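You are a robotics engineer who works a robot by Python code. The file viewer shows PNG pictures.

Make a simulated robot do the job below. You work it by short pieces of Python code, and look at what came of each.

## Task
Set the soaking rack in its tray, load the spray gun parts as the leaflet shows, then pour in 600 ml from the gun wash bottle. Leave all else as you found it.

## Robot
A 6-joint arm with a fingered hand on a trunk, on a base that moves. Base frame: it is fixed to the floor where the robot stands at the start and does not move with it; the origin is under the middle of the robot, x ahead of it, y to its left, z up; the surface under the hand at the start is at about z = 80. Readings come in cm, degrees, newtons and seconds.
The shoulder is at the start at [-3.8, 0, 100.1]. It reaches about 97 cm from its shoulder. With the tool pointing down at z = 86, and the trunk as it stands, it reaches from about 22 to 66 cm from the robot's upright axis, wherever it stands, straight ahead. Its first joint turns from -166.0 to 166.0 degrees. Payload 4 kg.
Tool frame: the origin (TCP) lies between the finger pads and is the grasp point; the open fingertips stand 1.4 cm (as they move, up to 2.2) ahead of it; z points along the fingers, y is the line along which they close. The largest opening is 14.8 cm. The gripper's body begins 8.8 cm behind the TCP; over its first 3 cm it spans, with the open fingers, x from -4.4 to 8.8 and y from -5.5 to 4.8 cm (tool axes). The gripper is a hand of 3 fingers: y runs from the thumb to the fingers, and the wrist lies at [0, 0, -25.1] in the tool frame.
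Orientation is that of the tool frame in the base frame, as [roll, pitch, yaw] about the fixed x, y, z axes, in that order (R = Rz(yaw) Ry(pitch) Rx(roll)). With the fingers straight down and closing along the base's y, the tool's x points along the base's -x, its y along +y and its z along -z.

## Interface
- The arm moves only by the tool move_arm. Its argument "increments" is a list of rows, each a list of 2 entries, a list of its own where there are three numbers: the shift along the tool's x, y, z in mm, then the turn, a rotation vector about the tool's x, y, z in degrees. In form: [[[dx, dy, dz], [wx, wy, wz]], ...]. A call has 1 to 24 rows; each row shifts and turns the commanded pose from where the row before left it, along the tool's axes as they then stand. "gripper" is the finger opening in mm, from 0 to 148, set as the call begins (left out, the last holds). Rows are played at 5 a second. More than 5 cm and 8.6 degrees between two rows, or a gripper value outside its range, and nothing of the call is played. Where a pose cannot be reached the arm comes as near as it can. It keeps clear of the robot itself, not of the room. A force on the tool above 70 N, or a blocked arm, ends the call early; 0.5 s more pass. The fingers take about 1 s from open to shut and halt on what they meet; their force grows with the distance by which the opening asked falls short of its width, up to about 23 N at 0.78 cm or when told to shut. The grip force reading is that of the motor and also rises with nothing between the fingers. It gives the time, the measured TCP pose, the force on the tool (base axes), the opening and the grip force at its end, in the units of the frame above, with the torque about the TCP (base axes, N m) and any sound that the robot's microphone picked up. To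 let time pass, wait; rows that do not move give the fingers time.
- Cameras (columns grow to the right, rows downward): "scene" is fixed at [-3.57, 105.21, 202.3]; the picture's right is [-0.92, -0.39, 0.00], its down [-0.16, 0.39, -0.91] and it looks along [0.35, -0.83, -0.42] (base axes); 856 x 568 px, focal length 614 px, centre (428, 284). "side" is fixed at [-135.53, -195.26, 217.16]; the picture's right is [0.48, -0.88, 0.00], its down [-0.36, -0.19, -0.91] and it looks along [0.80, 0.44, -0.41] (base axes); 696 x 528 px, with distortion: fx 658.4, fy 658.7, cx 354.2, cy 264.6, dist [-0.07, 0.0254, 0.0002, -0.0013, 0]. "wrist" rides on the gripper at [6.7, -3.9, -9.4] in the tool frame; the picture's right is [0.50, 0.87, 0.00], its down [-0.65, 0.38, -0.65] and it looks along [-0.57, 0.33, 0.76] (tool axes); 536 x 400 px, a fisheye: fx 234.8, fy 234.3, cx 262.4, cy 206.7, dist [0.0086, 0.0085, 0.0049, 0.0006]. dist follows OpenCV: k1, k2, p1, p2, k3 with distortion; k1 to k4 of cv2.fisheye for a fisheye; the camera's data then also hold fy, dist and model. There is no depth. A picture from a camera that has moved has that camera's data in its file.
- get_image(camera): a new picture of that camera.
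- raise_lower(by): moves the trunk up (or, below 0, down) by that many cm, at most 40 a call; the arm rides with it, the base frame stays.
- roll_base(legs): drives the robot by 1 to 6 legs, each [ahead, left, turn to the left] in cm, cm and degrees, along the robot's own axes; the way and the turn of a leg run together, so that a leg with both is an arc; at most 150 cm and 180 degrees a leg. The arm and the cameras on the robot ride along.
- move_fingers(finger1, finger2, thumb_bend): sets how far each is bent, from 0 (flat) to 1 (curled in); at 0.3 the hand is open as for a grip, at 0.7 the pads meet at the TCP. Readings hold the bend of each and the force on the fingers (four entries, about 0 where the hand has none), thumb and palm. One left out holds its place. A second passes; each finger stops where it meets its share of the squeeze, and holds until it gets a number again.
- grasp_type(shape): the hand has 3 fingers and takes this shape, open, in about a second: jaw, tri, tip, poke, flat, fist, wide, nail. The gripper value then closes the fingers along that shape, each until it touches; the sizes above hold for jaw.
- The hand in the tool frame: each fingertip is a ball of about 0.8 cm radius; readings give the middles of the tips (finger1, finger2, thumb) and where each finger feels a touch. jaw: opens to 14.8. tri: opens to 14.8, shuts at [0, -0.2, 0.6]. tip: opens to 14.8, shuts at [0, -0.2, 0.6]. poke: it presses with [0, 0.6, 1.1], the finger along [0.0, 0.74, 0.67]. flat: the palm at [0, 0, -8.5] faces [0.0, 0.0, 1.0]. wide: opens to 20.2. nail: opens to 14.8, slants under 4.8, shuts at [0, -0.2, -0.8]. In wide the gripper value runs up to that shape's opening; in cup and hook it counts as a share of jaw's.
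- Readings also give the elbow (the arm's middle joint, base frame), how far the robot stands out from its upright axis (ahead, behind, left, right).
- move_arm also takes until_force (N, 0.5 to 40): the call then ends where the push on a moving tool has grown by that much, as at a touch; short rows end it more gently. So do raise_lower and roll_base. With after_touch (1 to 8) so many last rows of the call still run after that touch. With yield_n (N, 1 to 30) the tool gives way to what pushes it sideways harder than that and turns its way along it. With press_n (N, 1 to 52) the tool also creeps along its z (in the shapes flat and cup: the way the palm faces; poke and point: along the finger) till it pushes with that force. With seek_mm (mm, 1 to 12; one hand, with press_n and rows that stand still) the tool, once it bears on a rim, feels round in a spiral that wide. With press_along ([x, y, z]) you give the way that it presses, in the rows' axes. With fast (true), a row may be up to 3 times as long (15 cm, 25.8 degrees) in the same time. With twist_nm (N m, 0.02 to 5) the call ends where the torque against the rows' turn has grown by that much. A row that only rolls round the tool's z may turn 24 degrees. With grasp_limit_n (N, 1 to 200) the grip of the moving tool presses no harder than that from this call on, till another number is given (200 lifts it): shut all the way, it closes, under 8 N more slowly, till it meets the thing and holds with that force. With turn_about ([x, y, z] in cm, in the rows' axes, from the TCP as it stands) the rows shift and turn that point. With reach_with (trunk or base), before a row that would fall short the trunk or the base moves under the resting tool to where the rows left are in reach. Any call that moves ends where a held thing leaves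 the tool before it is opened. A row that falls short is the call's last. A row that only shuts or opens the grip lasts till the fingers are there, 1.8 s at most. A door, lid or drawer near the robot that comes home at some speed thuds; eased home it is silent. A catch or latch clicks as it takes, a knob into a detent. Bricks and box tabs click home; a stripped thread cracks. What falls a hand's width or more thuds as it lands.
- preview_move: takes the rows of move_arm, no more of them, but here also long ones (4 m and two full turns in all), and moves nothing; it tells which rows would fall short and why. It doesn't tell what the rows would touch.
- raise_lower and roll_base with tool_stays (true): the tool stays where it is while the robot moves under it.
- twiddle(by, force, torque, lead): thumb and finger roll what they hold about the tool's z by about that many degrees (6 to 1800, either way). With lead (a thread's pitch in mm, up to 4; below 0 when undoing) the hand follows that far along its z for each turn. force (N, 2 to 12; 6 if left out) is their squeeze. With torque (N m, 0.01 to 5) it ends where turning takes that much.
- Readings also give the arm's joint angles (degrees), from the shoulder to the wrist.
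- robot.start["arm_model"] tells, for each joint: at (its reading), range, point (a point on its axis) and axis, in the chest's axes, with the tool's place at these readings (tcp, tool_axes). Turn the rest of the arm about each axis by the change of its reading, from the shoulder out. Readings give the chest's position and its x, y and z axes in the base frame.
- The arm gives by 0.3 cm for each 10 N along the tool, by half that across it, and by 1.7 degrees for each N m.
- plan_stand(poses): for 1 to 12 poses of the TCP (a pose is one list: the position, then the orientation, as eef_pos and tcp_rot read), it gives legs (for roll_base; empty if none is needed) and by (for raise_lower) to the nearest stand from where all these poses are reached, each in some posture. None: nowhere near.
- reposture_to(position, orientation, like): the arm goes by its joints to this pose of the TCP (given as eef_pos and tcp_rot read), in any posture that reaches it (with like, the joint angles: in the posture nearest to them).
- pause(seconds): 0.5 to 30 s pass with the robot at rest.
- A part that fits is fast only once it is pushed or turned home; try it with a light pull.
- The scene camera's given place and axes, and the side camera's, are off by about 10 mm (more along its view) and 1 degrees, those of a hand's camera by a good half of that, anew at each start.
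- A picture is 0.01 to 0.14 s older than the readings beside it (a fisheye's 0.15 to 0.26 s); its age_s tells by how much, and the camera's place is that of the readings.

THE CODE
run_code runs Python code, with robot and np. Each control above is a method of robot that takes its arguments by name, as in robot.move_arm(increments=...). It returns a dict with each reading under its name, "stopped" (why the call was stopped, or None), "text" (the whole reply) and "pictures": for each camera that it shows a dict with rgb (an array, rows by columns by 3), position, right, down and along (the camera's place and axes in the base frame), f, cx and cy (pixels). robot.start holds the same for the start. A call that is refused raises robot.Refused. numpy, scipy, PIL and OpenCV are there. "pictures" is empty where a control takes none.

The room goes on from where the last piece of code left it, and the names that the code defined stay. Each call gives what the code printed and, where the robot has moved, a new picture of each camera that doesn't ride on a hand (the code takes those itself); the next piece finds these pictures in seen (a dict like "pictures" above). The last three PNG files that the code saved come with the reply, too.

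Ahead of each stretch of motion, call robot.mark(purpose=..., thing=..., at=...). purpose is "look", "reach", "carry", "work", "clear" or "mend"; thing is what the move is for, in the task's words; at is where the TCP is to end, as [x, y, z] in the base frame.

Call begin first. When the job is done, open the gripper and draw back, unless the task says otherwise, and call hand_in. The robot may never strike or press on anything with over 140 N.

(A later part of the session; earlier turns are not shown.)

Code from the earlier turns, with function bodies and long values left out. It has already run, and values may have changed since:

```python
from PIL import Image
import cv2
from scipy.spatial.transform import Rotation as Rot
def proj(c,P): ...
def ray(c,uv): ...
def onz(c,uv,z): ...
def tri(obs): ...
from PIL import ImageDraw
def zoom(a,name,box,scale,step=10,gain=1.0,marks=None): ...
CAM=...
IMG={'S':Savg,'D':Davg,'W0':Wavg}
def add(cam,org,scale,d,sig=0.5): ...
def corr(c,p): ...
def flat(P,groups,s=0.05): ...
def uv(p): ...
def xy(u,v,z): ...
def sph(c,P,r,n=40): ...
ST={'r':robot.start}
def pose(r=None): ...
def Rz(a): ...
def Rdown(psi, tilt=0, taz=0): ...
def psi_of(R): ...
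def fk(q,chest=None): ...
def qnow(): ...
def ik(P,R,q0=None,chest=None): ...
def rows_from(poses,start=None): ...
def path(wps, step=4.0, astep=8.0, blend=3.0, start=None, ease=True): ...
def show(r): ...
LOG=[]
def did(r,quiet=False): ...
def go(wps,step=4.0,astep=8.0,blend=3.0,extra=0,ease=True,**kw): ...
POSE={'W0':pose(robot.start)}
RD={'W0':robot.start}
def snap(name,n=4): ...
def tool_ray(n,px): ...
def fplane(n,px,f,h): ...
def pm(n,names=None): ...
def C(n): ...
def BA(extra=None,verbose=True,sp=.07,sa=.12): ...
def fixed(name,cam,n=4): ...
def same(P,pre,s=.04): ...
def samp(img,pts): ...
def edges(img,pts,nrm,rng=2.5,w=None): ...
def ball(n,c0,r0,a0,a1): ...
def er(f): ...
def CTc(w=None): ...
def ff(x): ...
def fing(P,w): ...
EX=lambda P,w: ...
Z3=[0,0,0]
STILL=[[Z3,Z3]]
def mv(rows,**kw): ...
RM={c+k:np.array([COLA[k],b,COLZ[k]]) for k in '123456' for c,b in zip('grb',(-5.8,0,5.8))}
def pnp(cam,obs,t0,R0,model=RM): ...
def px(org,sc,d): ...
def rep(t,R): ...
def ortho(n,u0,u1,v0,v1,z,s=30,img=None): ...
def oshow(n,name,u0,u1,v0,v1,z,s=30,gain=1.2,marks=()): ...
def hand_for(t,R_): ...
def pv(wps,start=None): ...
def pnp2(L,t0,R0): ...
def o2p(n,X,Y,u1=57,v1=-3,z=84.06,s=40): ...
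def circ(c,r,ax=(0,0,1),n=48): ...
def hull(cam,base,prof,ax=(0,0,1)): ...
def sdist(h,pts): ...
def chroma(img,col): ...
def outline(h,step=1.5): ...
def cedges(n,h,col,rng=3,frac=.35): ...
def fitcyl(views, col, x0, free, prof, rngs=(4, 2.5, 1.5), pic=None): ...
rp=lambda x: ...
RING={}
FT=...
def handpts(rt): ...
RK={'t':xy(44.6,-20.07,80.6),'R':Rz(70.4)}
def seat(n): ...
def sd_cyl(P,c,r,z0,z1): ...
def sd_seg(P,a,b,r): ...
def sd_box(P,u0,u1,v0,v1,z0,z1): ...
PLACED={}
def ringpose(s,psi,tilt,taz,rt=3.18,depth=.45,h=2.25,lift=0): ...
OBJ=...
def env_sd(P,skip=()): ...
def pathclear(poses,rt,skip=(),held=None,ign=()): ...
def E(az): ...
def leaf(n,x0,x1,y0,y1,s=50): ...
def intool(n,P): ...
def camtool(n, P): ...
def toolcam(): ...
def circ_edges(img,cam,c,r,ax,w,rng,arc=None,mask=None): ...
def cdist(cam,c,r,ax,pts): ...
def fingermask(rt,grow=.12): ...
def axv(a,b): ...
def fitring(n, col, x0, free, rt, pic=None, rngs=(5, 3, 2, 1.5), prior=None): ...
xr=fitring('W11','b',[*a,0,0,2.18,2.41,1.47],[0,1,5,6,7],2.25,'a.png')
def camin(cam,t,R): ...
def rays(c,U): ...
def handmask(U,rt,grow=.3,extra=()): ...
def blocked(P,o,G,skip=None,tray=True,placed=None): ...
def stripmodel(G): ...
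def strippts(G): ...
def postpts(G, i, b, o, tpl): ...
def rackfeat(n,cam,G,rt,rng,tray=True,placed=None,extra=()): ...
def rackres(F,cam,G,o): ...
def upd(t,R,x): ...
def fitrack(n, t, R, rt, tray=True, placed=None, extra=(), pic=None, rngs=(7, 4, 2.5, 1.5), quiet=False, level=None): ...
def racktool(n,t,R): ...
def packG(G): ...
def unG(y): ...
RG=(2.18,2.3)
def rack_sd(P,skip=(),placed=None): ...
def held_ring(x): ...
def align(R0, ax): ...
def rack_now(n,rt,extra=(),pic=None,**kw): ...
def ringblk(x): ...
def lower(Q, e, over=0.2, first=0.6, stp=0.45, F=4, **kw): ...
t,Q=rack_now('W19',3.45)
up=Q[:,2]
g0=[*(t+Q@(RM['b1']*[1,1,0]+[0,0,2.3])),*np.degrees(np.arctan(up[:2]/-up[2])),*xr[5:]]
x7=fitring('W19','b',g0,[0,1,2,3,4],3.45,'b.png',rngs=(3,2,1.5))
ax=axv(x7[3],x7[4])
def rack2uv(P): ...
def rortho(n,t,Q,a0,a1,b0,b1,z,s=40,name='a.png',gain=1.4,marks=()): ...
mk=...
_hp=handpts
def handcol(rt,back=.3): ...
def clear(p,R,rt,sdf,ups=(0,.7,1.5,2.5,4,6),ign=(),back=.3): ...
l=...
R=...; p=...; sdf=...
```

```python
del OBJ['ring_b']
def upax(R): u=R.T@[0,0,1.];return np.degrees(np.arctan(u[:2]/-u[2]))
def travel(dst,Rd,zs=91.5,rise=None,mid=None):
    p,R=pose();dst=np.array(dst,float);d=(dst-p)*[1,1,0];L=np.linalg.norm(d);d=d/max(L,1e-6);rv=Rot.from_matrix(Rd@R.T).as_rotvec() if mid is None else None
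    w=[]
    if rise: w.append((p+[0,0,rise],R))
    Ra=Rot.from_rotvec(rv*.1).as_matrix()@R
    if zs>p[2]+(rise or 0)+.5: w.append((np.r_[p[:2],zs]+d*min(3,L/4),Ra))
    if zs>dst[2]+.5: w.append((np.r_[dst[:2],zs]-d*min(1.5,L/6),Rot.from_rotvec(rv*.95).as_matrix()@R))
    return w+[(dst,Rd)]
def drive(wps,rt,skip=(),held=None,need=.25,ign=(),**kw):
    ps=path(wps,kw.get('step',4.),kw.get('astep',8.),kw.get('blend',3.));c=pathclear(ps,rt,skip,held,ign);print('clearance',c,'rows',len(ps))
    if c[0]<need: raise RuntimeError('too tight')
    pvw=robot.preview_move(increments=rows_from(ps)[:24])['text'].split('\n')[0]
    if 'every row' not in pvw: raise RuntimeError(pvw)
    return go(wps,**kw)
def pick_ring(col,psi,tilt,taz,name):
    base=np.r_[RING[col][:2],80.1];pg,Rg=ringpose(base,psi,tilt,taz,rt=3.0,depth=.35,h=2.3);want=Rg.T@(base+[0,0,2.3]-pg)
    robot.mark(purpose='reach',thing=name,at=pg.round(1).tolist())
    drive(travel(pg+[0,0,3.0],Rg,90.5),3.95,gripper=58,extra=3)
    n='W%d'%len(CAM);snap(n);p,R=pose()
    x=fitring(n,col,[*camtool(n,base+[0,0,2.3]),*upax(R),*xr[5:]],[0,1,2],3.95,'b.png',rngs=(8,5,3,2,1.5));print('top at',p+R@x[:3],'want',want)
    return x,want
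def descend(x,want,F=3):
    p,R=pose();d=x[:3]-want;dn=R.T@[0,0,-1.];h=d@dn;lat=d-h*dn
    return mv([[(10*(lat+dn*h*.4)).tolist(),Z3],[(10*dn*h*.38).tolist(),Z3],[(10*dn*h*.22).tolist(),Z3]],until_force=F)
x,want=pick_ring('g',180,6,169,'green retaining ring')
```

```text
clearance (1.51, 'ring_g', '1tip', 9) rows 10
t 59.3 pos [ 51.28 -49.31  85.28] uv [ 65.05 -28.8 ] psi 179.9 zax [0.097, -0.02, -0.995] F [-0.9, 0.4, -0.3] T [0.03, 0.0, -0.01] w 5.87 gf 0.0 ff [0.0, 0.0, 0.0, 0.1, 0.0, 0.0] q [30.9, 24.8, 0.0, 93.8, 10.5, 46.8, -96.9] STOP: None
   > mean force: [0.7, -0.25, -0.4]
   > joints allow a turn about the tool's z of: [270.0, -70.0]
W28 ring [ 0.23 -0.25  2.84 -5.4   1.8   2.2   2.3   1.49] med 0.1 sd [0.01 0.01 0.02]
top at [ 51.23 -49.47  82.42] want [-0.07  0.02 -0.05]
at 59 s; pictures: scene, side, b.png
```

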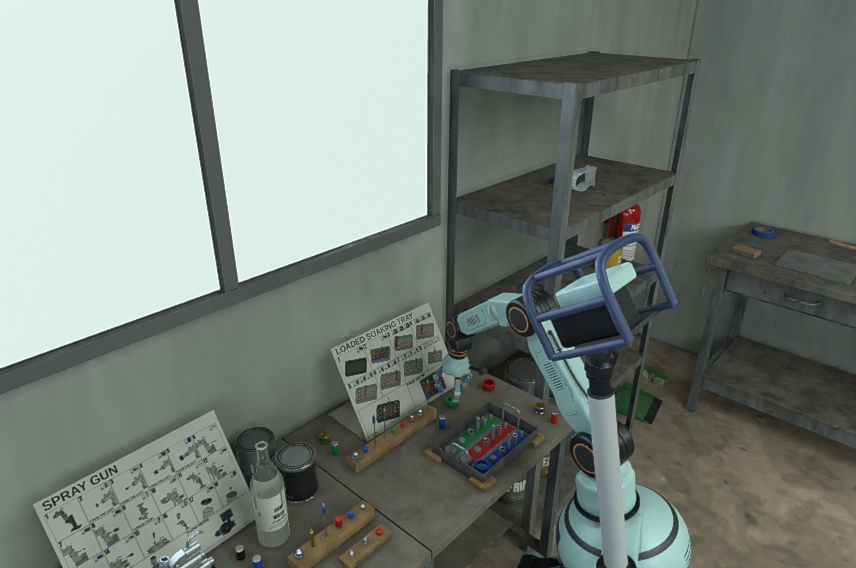

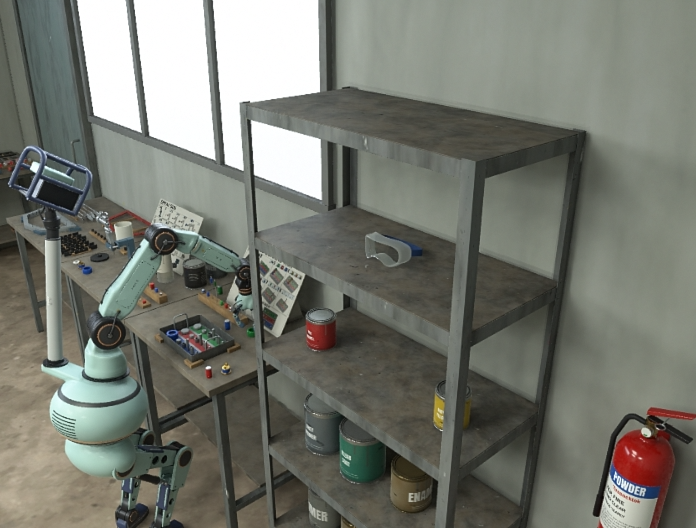

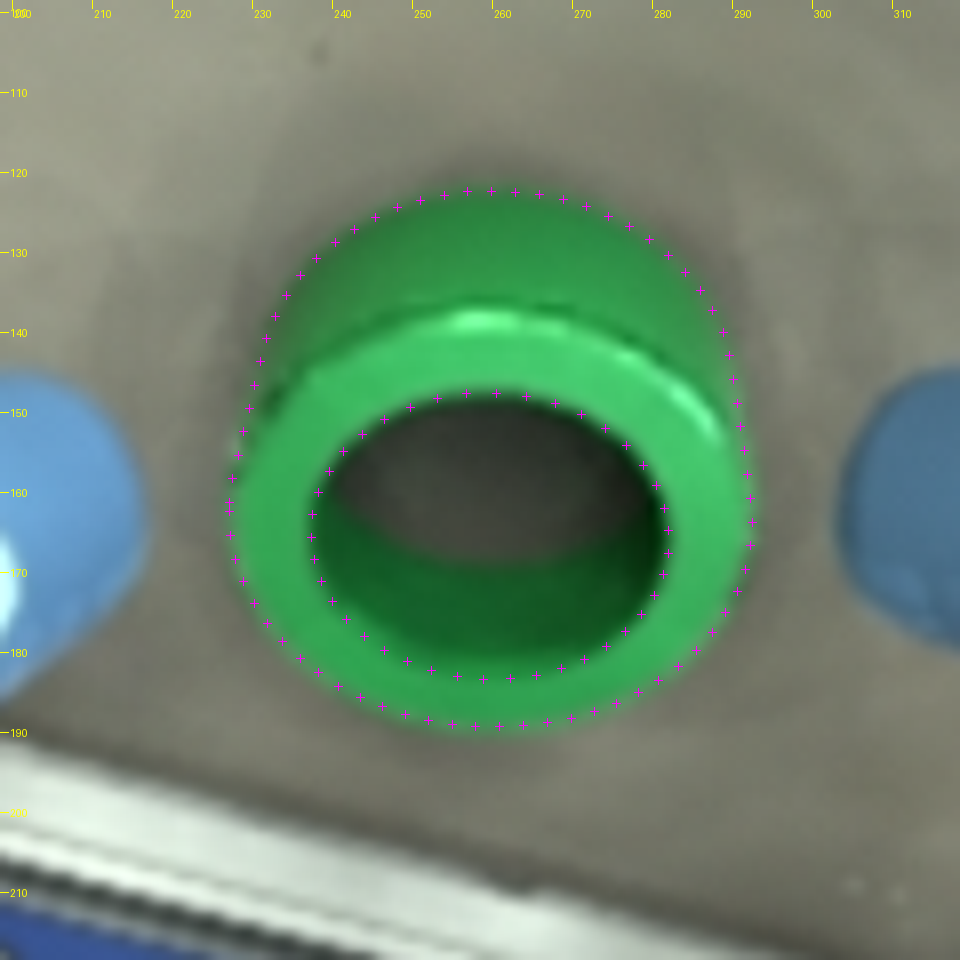

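```python
def grip(lim=10,n=4):
    r=mv(STILL*n,gripper=0,grasp_limit_n=lim);print(r['fingertips']);return r
def newsnap():
    n='W%d'%(len(CAM)+1);snap(n);return n
r=descend(x,want);r=grip(10)
n=newsnap();xg=fitring(n,'g',[*want,*x[3:]],[0,1,2,3,4],3.05)
ax=axv(xg[3],xg[4]);bot=xg[:3]-ax*2.3
assert r['width']>3.8 and abs(xg[3]-x[3])<3
Rp=align(Rdown(206,6,195),ax);ph=seat('g1')+[0,0,1.75]-Rp@bot
robot.mark(purpose='carry',thing='green retaining ring',at=(ph-[0,0,1.3]).round(1).tolist())
r=drive(travel(ph,Rp,89.5,rise=3),3.0,('ring_g',),held_ring(xg),need=.2,extra=3)
def ring_vs_seat(col,x0,pic='a.png'):
    n=newsnap();x=fitring(n,col,x0,[0,1,2,3,4],3.05);t,Q=rack_now(n,3.1,ringblk(x));ax=axv(x[3],x[4]);e=Q.T@(x[:3]-ax*2.3-t)-RM[col+'1']*[1,1,0]
    print('ring bottom from seat',e,'tilt',np.degrees(Q.T@ax)[:2])
    zoom(IMG[n],pic,(160,110,360,260),6,gain=1.4,marks=proj(CTc(),circ(t+Q@(RM[col+'1']*[1,1,0]),1.78,Q[:,2],30)));return x,t,Q,e
xg,t,Q,e=ring_vs_seat('g',xg)
```

```text
t 60.8 pos [ 51.22 -49.28  82.61] uv [ 64.99 -28.79] psi 179.9 zax [0.097, -0.02, -0.995] F [-1.2, 0.2, 0.1] T [0.04, 0.01, 0.0] w 5.87 gf 0.0 ff [0.1, 0.0, 0.0, 0.1, 0.1, 0.0] q [30.7, 27.2, 0.0, 94.9, 11.1, 43.3, -97.6] STOP: None
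   > joints allow a turn about the tool's z of: [270.0, -70.0]
t 62.8 pos [ 51.21 -49.28  82.65] uv [ 64.98 -28.79] psi 179.9 zax [0.097, -0.02, -0.995] F [0.2, -0.3, 0.2] T [-0.02, 0.0, 0.03] w 4.12 gf 10.1 ff [7.6, 7.9, 0.0, 0.0, 7.6, 0.0] q [30.7, 27.1, 0.0, 95.0, 11.1, 43.3, -97.6] STOP: None
   > mean force: [-0.05, -0.27, 0.09]
   > touch: [[1.87, 1.24, 0.62], [-1.98, 1.15, 0.55], [0.12, -2.2, 0.54]]
   > joints allow a turn about the tool's z of: [270.0, -70.0]
[[2.44, 1.38, 0.44], [-2.47, 1.37, 0.6], [0.03, -2.69, 0.61]]
W30 ring [-0.02 -0.03  0.07 -5.77  1.62  2.2   2.3   1.49] med 0.1 sd [0.01 0.01 0.02 0.25 0.26]
clearance (0.46, 'wfar', '2back', 8) rows 9
t 65.6 pos [ 43.51 -27.27  84.6 ] uv [ 50.21 -10.74] psi 206.2 zax [0.106, 0.021, -0.994] F [-1.3, -0.1, 0.0] T [0.0, 0.02, 0.01] w 4.1 gf 10.4 ff [7.7, 7.7, 0.0, 0.0, 7.6, 0.0] q [8.2, 6.8, 0.0, 124.4, 6.8, 32.0, -99.7] STOP: None
   > mean force: [0.17, -0.12, -0.63]
   > touch: [[1.95, 1.17, 0.61], [-2.0, 1.13, 0.67], [0.1, -2.13, 0.56]]
   > joints allow a turn about the tool's z of: [270.0, -70.0]
W31 ring [-0.03 -0.01  0.08 -5.46  1.79  2.2   2.3   1.49] med 0.2 sd [0.01 0.01 0.02 0.31 0.38]
W31 rack fit: n 249 posts 107 med 0.1 sd [0.01 0.01 0.04 0.22 0.26 0.08]
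rack at [ 35.02 -34.11  80.77] [ 44.58 -20.08] yaw 70.25 slope a -0.09 b 0.06
ring bottom from seat [-0.22  0.06  1.48] tilt [-0.06  0.63]
at 66 s; pictures: scene, side, a.png
```

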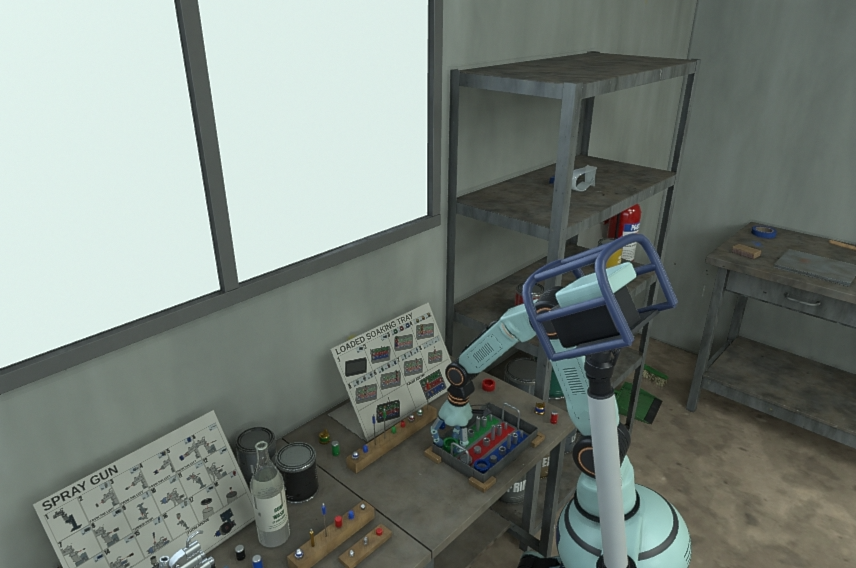

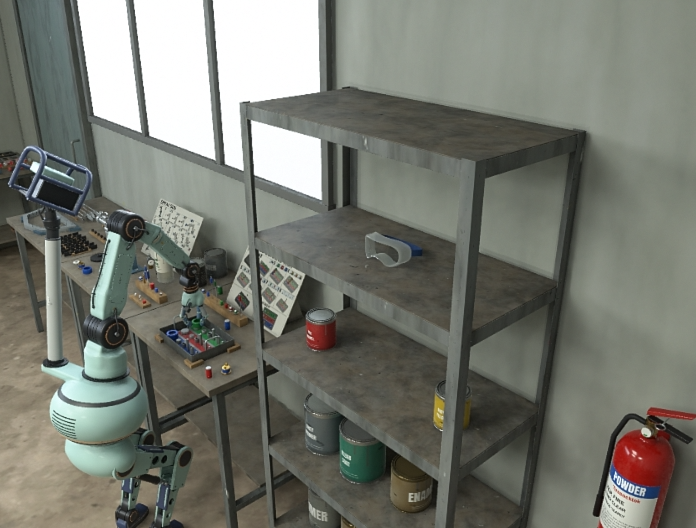

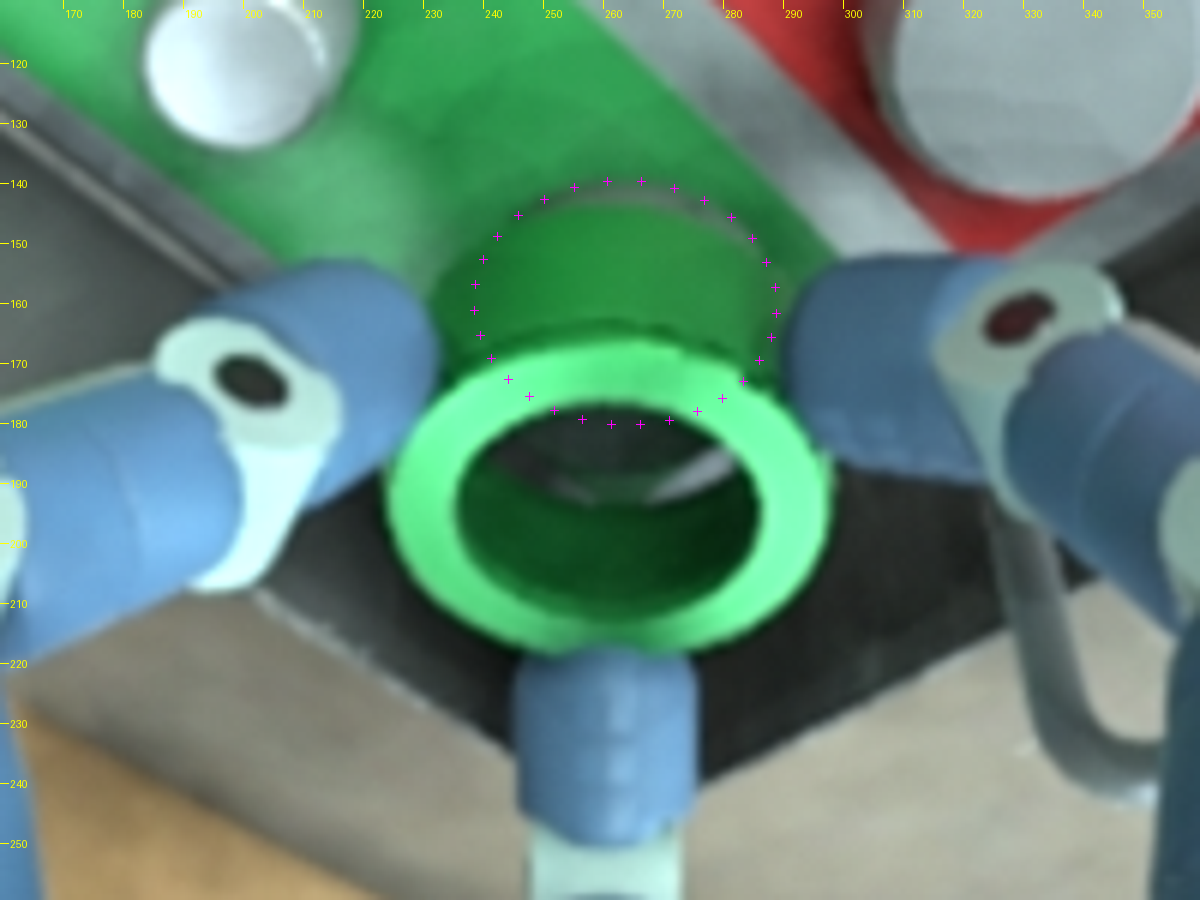

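```python
def lower(Q,e,over=.15,first=.2,stp=.3,F=4,**kw):
    rows=[[(10*Q@np.array([-e[0],-e[1],-first*.5])).tolist(),Z3],[(10*Q@np.array([0,0,-first*.5])).tolist(),Z3]];rest=e[2]-first+over;n=int(np.ceil(rest/stp))
    rows+=[[(10*Q@np.array([0,0,-rest/n])).tolist(),Z3]]*n
    p0=pose()[0];r=mv(rows,until_force=F,**kw);print('went down',(p0-pose()[0])[2].round(2),'of',e[2].round(2));return r
r=lower(Q,e,over=-.25)
xg2,t,Q,e=ring_vs_seat('g',xg)
```

```text
t 67.4 pos [ 43.55 -27.17  83.87] uv [ 50.22 -10.64] psi 206.2 zax [0.106, 0.021, -0.994] F [-0.5, 0.5, 0.4] T [0.0, -0.03, -0.03] w 4.1 gf 9.5 ff [8.2, 9.3, 0.1, 0.0, 8.4, 0.1] q [7.9, 7.8, 0.0, 124.6, 6.9, 30.7, -99.7] STOP: stopped in row 6: the force on the tool changed by as much as was asked; the commanded pose now lies on the row's line, as far along as the tool got
   > touch: [[1.86, 1.16, 0.58], [-2.01, 1.14, 0.57], [0.16, -2.21, 0.6]]
   > joints allow a turn about the tool's z of: [270.0, -70.0]
   > stopped in row 6: the force on the tool changed by as much as was asked; the commanded pose now lies on the row's line, as far along as the tool got
went down 0.73 of 1.48
W32 ring [-0.07  0.01  0.19 -3.67  0.54  2.2   2.3   1.49] med 0.1 sd [0.02 0.01 0.03 0.45 0.38]
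W32 rack fit: n 234 posts 100 med 0.1 sd [0.01 0.01 0.04 0.23 0.27 0.08]
rack at [ 34.96 -34.17  80.91] [ 44.54 -20.16] yaw 70.22 slope a -0.13 b 0.05
ring bottom from seat [ 0.07 -0.07  0.51] tilt [-1.78  2.01]
at 67 s; pictures: scene, side, a.png
```

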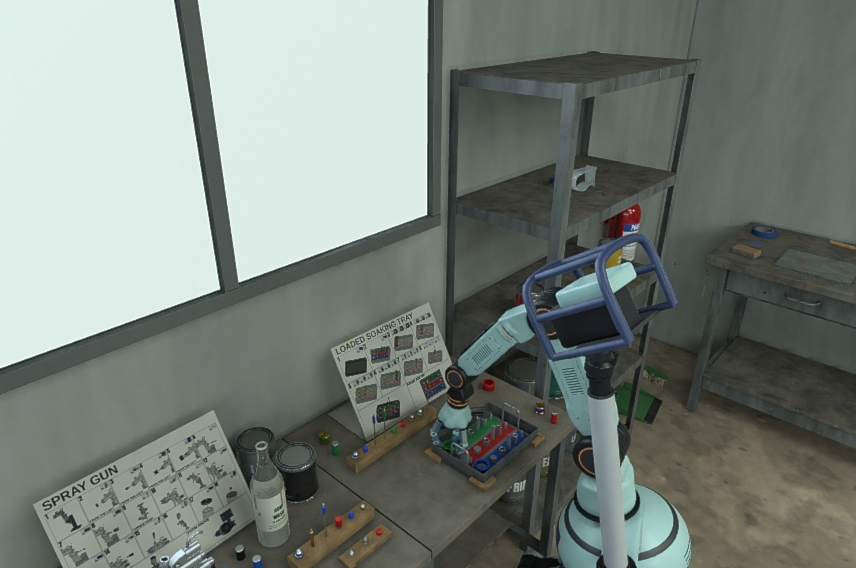

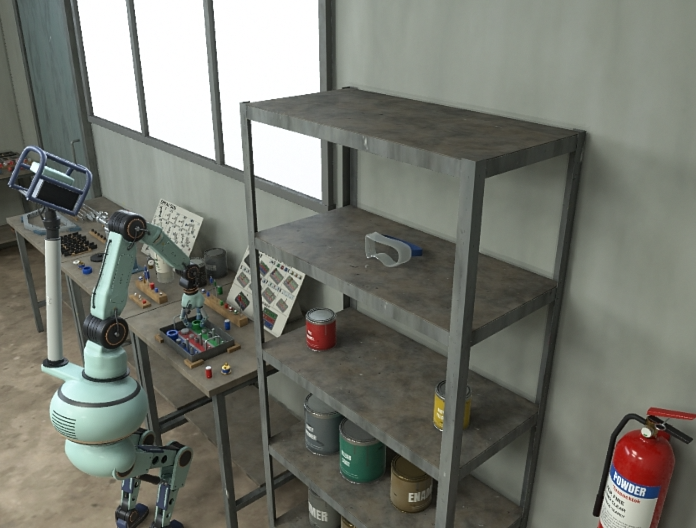

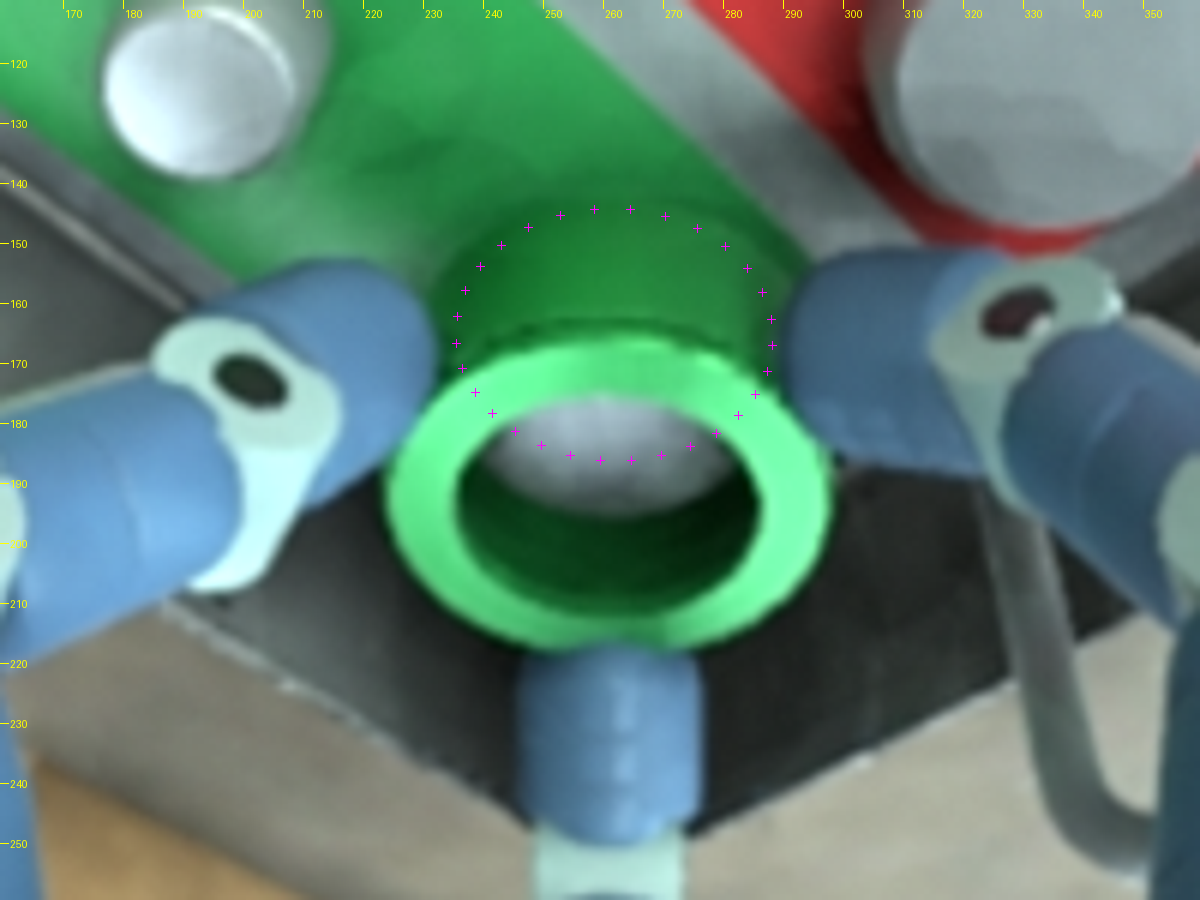

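```python
print(ST['r']['bend'])
robot.mark(purpose='clear',thing='green retaining ring',at=(pose()[0]+[0,0,5]).round(1).tolist())
b=ST['r']['bend']
r=did(robot.move_fingers(finger1=b[0]-.03,finger2=b[1]-.012,thumb_bend=b[2]-.03));print(r['fingertips'],r['bend'])
def ring_check(col,rt=3.4):
    n=newsnap();PLACED[col+'1']=(2.2,2.3);t,Q=rack_now(n,rt);up=Q[:,2]
    g0=[*(t+Q@(RM[col+'1']*[1,1,0]+[0,0,2.3])),*np.degrees(np.arctan(up[:2]/-up[2])),*xr[5:]]
    x=fitring(n,col,g0,[0,1,2],rt,'b.png',rngs=(3,2,1.5));print('ring top from seated top',Q.T@(x[:3]-t)-RM[col+'1']*[1,1,0]-[0,0,2.3])
p,R=pose();r=go([(p+[0,0,4.5],None)],step=2,extra=3);ring_check('g')
```

```text
[0.6, 0.59, 0.59]
t 68.6 pos [ 43.52 -27.12  83.8 ] uv [ 50.17 -10.6 ] psi 206.4 zax [0.11, 0.022, -0.994] F [-2.1, 1.4, 2.2] T [0.02, -0.08, 0.16] w 4.18 gf 1.7 ff [0.0, 3.9, 0.0, 0.0, 0.0, 0.0] q [7.9, 7.7, 0.0, 124.7, 7.0, 30.7, -99.8] STOP: None
   > mean force: [-1.77, 0.11, 0.9]
   > touch: [-, [-4.35, 2.1, -0.23], -]
[[2.93, 1.64, 0.53], [-2.78, 1.75, 0.57], [-0.06, -3.29, 0.54]] [0.56, 0.57, 0.56]
t 70.1 pos [ 43.64 -27.06  88.21] uv [ 50.26 -10.5 ] psi 206.2 zax [0.106, 0.021, -0.994] F [0.2, 0.6, -0.3] T [0.01, 0.0, -0.01] w 4.29 gf 0.0 ff [0.0, 0.0, 0.0, 0.1, 0.0, 0.1] q [8.1, 3.0, 0.0, 122.0, 5.8, 38.1, -98.4] STOP: None
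   > mean force: [-0.1, -0.05, -0.24]
   > joints allow a turn about the tool's z of: [270.0, -70.0]
W33 rack fit: n 248 posts 90 med 0.09 sd [0.01 0.02 0.05 0.3  0.29 0.1 ]
rack at [ 34.92 -34.1   80.83] [ 44.48 -20.11] yaw 70.25 slope a -0.09 b 0.01
W33 ring [ 0.61 -0.27  4.9  -6.03  1.68  2.2   2.3   1.49] med 0.2 sd [0.03 0.02 0.05]
ring top from seated top [-0.11  0.03  0.15]
at 70 s; pictures: scene, side, b.png
```

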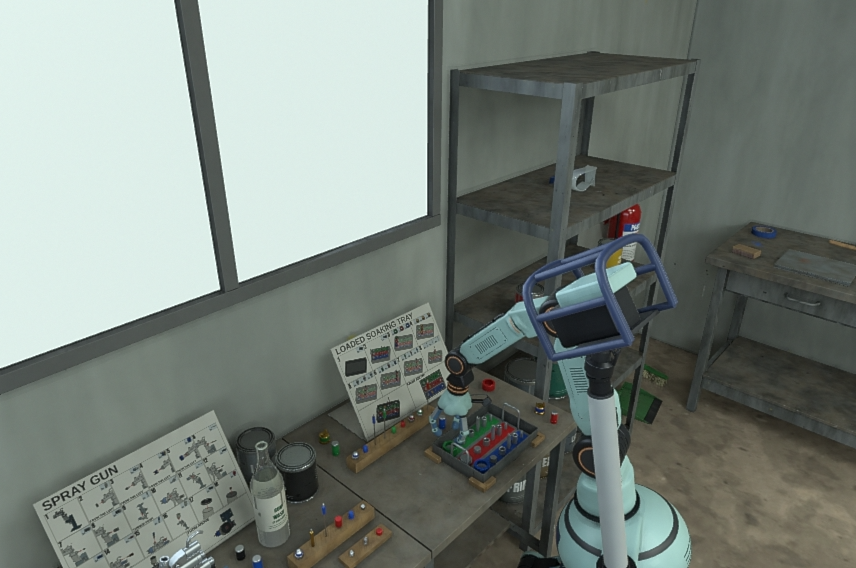

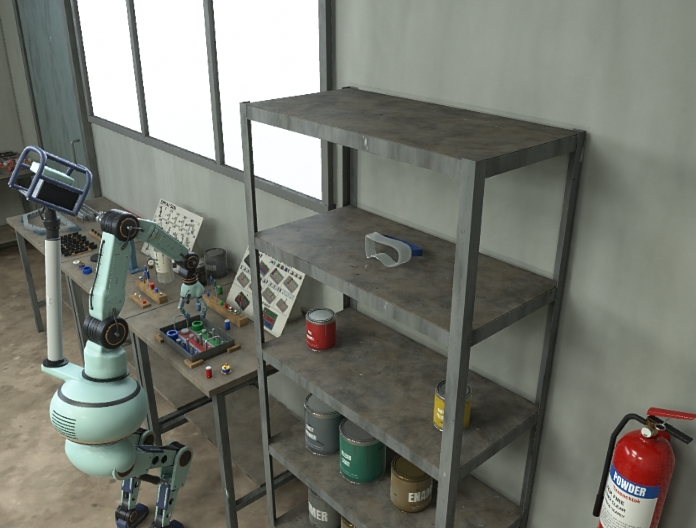

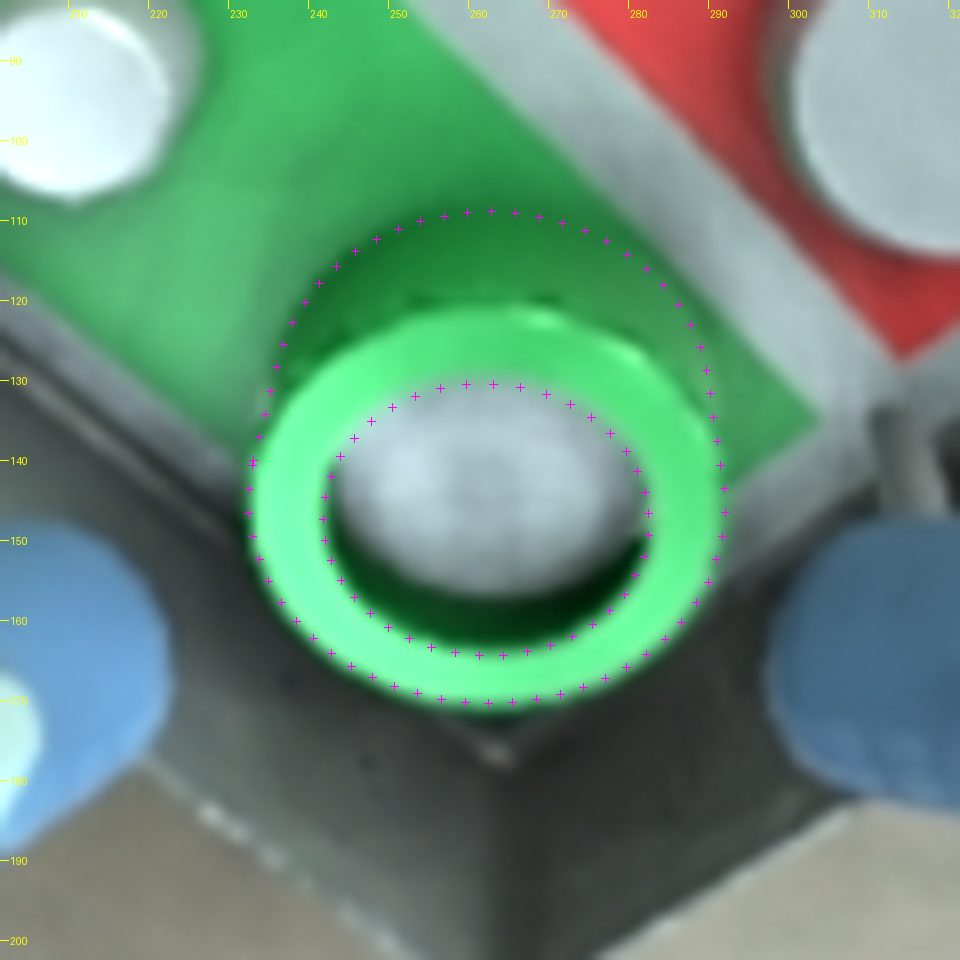

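```python
del OBJ['ring_g']
sdf=lambda W:rack_sd(W,('r1',))
for off in (0,.2,.35):
    for lift in (.3,.6):
        p_,R_=ringpose(seat('r1'),190.3,6,250,rt=3.0,depth=.35,h=2.3,lift=lift);p_=p_+E(250)*off
        print(off,lift,clear(p_,R_,[3+off/2,3+off/2,3-off],sdf,ups=(0,1,2,3.5,5,6),ign=('plate',)),clear(p_,R_,[3.3+off/2,3.3+off/2,3.3-off],sdf,ups=(0,1,2,3.5,5,6),ign=('plate',)))
x,want=pick_ring('r',175,6,235,'red retaining ring')
```

```text
0 0.3 (-0.14, 'h1', '11') (-0.15, 'r2', 'tback')
0 0.6 (-0.14, 'h1', '11') (-0.13, 'h1', '10')
0.2 0.3 (0.04, 'h1', '11') (-0.14, 'r2', 'tback')
0.2 0.6 (0.04, 'h1', '11') (-0.01, 'r2', 'tback')
0.35 0.3 (-0.06, 'g1', '2back') (-0.14, 'g1', '2back')
0.35 0.6 (0.02, 'b1', '1back') (-0.12, 'b1', '1back')
clearance (1.22, 'h1', '10', 0) rows 11
t 73.0 pos [ 43.24 -63.29  85.48] uv [ 62.28 -44.68] psi 174.8 zax [0.06, 0.086, -0.995] F [-0.5, 0.0, -0.4] T [-0.02, -0.01, 0.0] w 5.9 gf 0.1 ff [0.0, 0.0, 0.0, 0.0, 0.0, 0.1] q [49.2, 33.3, 0.0, 81.8, 16.7, 60.0, -112.5] STOP: None
   > mean force: [0.11, 0.03, -0.27]
   > joints allow a turn about the tool's z of: [280.0, -60.0]
W33 ring [ 0.05 -0.42  3.06 -0.    6.    2.2   2.3   1.49] med 0.1 sd [0.01 0.01 0.02]
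top at [ 43.14 -63.34  82.39] want [0.   0.05 0.1 ]
at 73 s; pictures: scene, side, b.png
```

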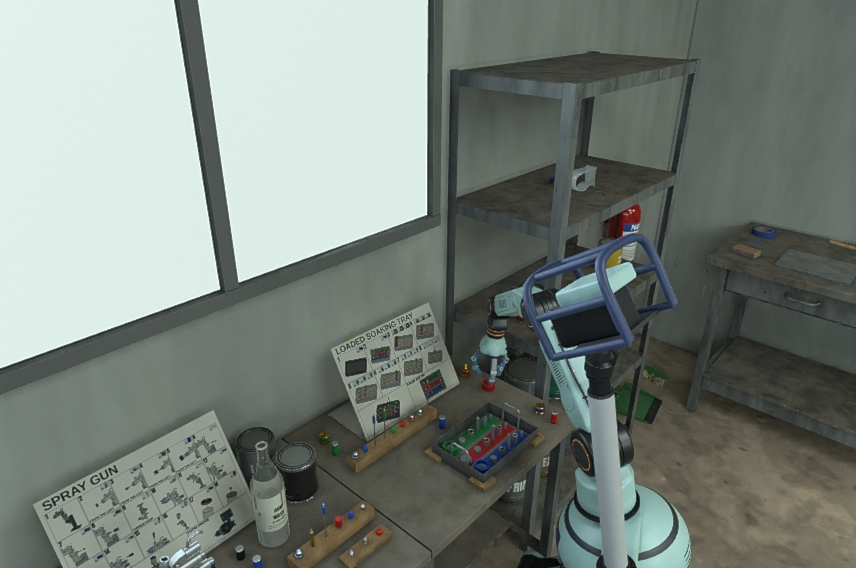

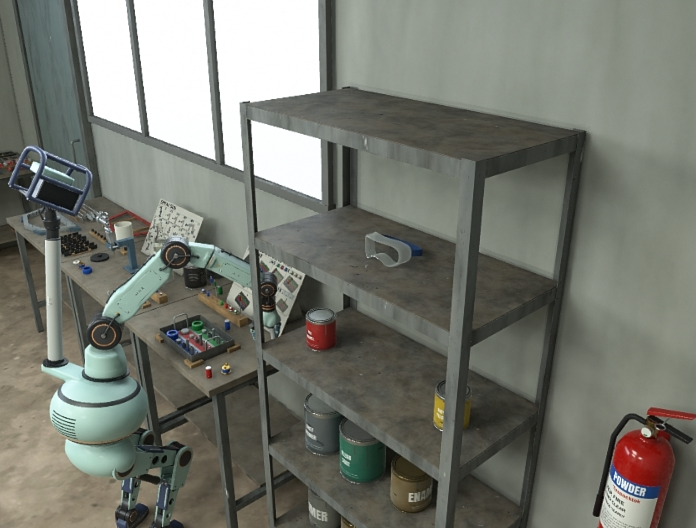

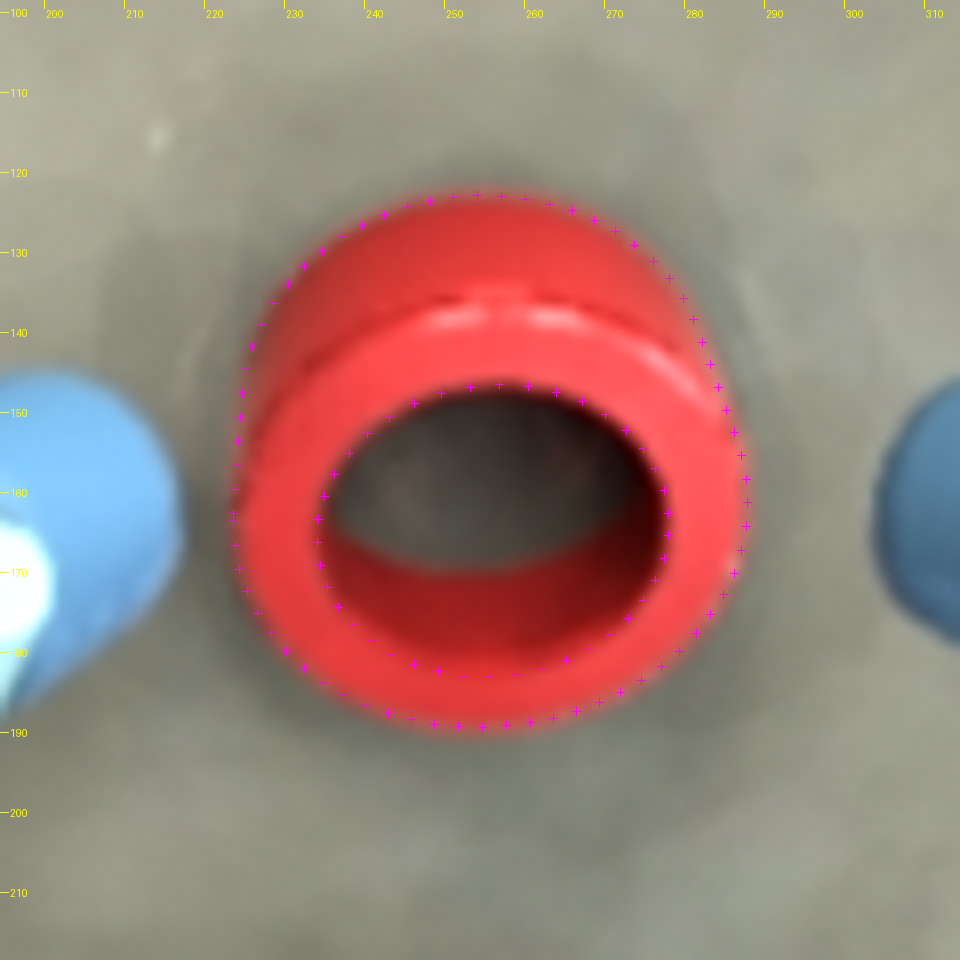

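```python
want=want+[0,.24,0]
r=descend(x,want)
r=did(robot.move_fingers(finger1=.61,finger2=.61,thumb_bend=.63));print(r['fingertips'],r['bend'])
n=newsnap();xg=fitring(n,'r',[*want,*x[3:]],[0,1,2,3,4],3.05,'b.png')
```

```text
t 74.6 pos [ 43.07 -63.45  82.53] uv [ 62.17 -44.89] psi 174.8 zax [0.06, 0.086, -0.995] F [-0.3, 0.0, 0.7] T [-0.01, 0.01, 0.0] w 5.9 gf 0.0 ff [0.1, 0.0, 0.0, 0.1, 0.0, 0.0] q [49.1, 35.6, 0.0, 83.0, 17.3, 56.6, -113.6] STOP: None
   > joints allow a turn about the tool's z of: [280.0, -60.0]
t 75.9 pos [ 42.9  -63.53  82.54] uv [ 62.04 -45.03] psi 174.8 zax [0.06, 0.086, -0.995] F [0.1, -0.8, -0.9] T [0.0, 0.01, 0.01] w 3.18 gf 7.6 ff [4.5, 4.7, 0.0, 0.1, 6.0, 0.0] q [49.1, 35.6, 0.0, 83.1, 17.4, 56.6, -113.6] STOP: None
   > mean force: [-0.16, -0.11, 0.4]
   > touch: [[1.97, 1.32, 0.77], [-2.17, 1.34, 0.81], [0.18, -1.86, 0.75]]
[[2.52, 1.61, 0.62], [-2.59, 1.56, 0.64], [0.06, -2.4, 0.7]] [0.58, 0.57, 0.63]
W34 ring [ 0.08  0.18  0.19 -0.04  5.75  2.2   2.3   1.49] med 0.1 sd [0.01 0.01 0.02 0.25 0.26]
at 76 s; pictures: scene, side, b.png
```

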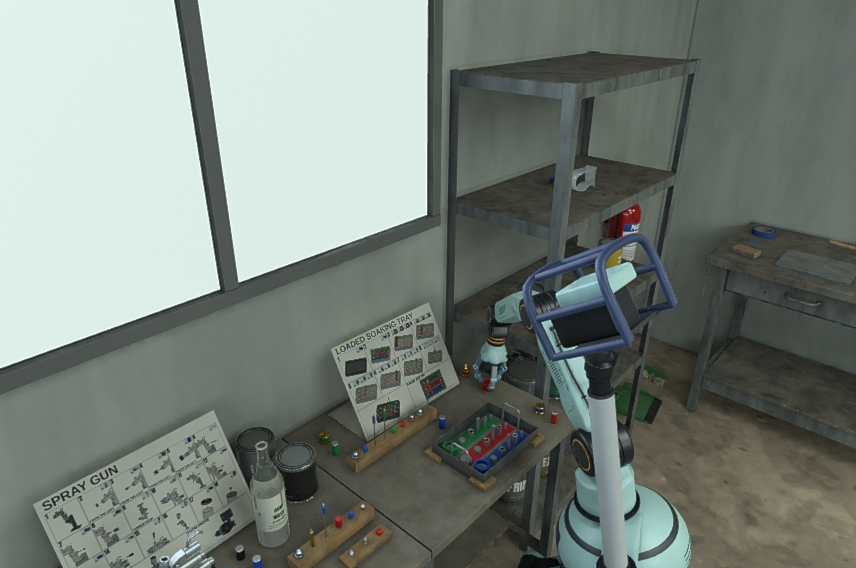

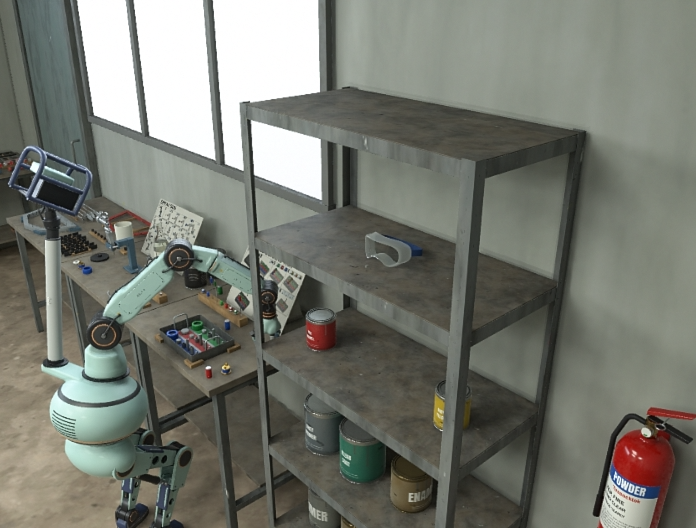

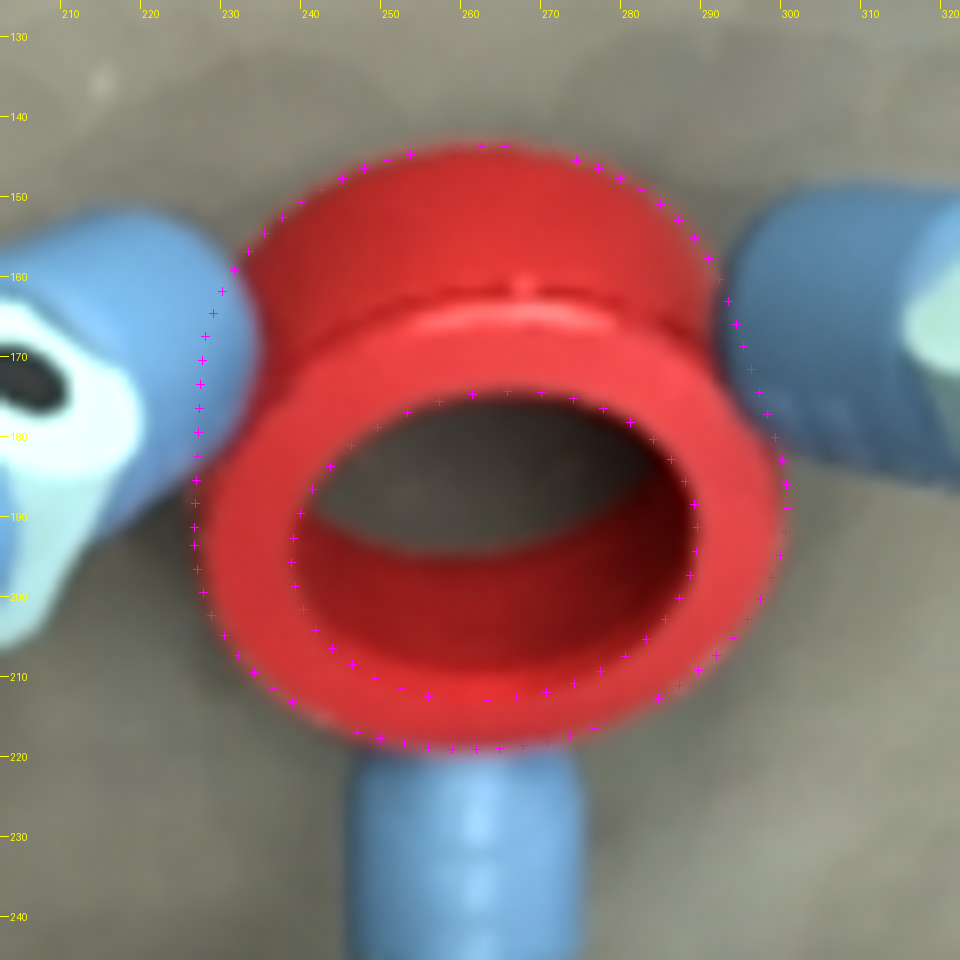

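```python
ax=axv(xg[3],xg[4]);bot=xg[:3]-ax*2.3
Rp=align(Rdown(190.3,6,250),ax);ph=seat('r1')+[0,0,1.8]-Rp@bot+E(250)*.12
robot.mark(purpose='carry',thing='red retaining ring',at=(ph-[0,0,1.3]).round(1).tolist())
p,R=pose()
wps=[(p+[0,0,3.5],None),(np.r_[p[:2],91]+xy(-2,3,0),None),(np.r_[ph[:2],91.5]+E(250)*3.5,Rp),(ph+[0,0,2.5]+E(250)*.8,Rp),(ph,Rp)]
r=drive(wps,[3.15,3.15,2.7],('ring_r',),held_ring(xg),need=.05,extra=3,blend=2.5)
xg,t,Q,e=ring_vs_seat('r',xg)
```

```text
clearance (0.04, 'h1', '11', 12) rows 13
Traceback (most recent call last):
  File "code62", line 7, in <module>
    r=drive(wps,[3.15,3.15,2.7],('ring_r',),held_ring(xg),need=.05,extra=3,blend=2.5)
  File "code56", line 14, in drive
    if c[0]<need: raise RuntimeError('too tight')
                  ^^^^^^^^^^^^^^^^^^^^^^^^^^^^^^^
RuntimeError: too tight
at 76 s; pictures: none, as the robot has not moved
```

```python
Rp=Rot.from_rotvec(np.radians(1.5)*E(340)).as_matrix()@align(Rdown(190.3,6,250),ax);print(Rp[:,2]);ph=seat('r1')+[0,0,1.8]-Rp@bot+E(250)*.25
wps=[(p+[0,0,3.5],None),(np.r_[p[:2],91]+xy(-2,3,0),None),(np.r_[ph[:2],91.5]+E(250)*3.5,Rp),(ph+[0,0,2.5]+E(250)*.8,Rp),(ph,Rp)]
r=drive(wps,[3.15,3.15,2.7],('ring_r',),held_ring(xg),need=.1,extra=3,blend=2.5)
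xg,t,Q,e=ring_vs_seat('r',xg)
```

```text
[ 0.04  0.12 -0.99]
clearance (0.27, 'h1', '11', 12) rows 13
t 76.9 pos [ 42.85 -62.66  86.79] uv [ 61.7  -44.23] psi 174.8 zax [0.059, 0.087, -0.995] F [0.4, 0.1, 0.3] T [0.03, -0.01, -0.01] w 2.13 gf 0.0 ff [0.0, 0.0, 0.1, 0.1, 0.0, 0.0] q [49.3, 31.1, 0.0, 83.6, 16.7, 60.4, -112.5] STOP: stopped in row 3: the held thing left the tool; the commanded pose is now the measured one
   > joints allow a turn about the tool's z of: [280.0, -60.0]
   > stopped in row 3: the held thing left the tool; the commanded pose is now the measured one
W35 ring [-0.43  0.39  1.63 17.24 14.71  2.2   2.3   1.49] med 0.68 sd [0.04 0.02 0.06 0.87 1.01]
W35 rack fit: n 141 posts 34 med 0.1 sd [0.08 0.26 0.11 0.51 1.04 0.23]
rack at [ 35.64 -34.11  79.68] [ 45.16 -19.87] yaw 70.34 slope a -0.32 b -0.93
ring bottom from seat [-34.08 -17.55   2.93] tilt [12.07 12.69]
at 77 s; pictures: scene, side, a.png
```

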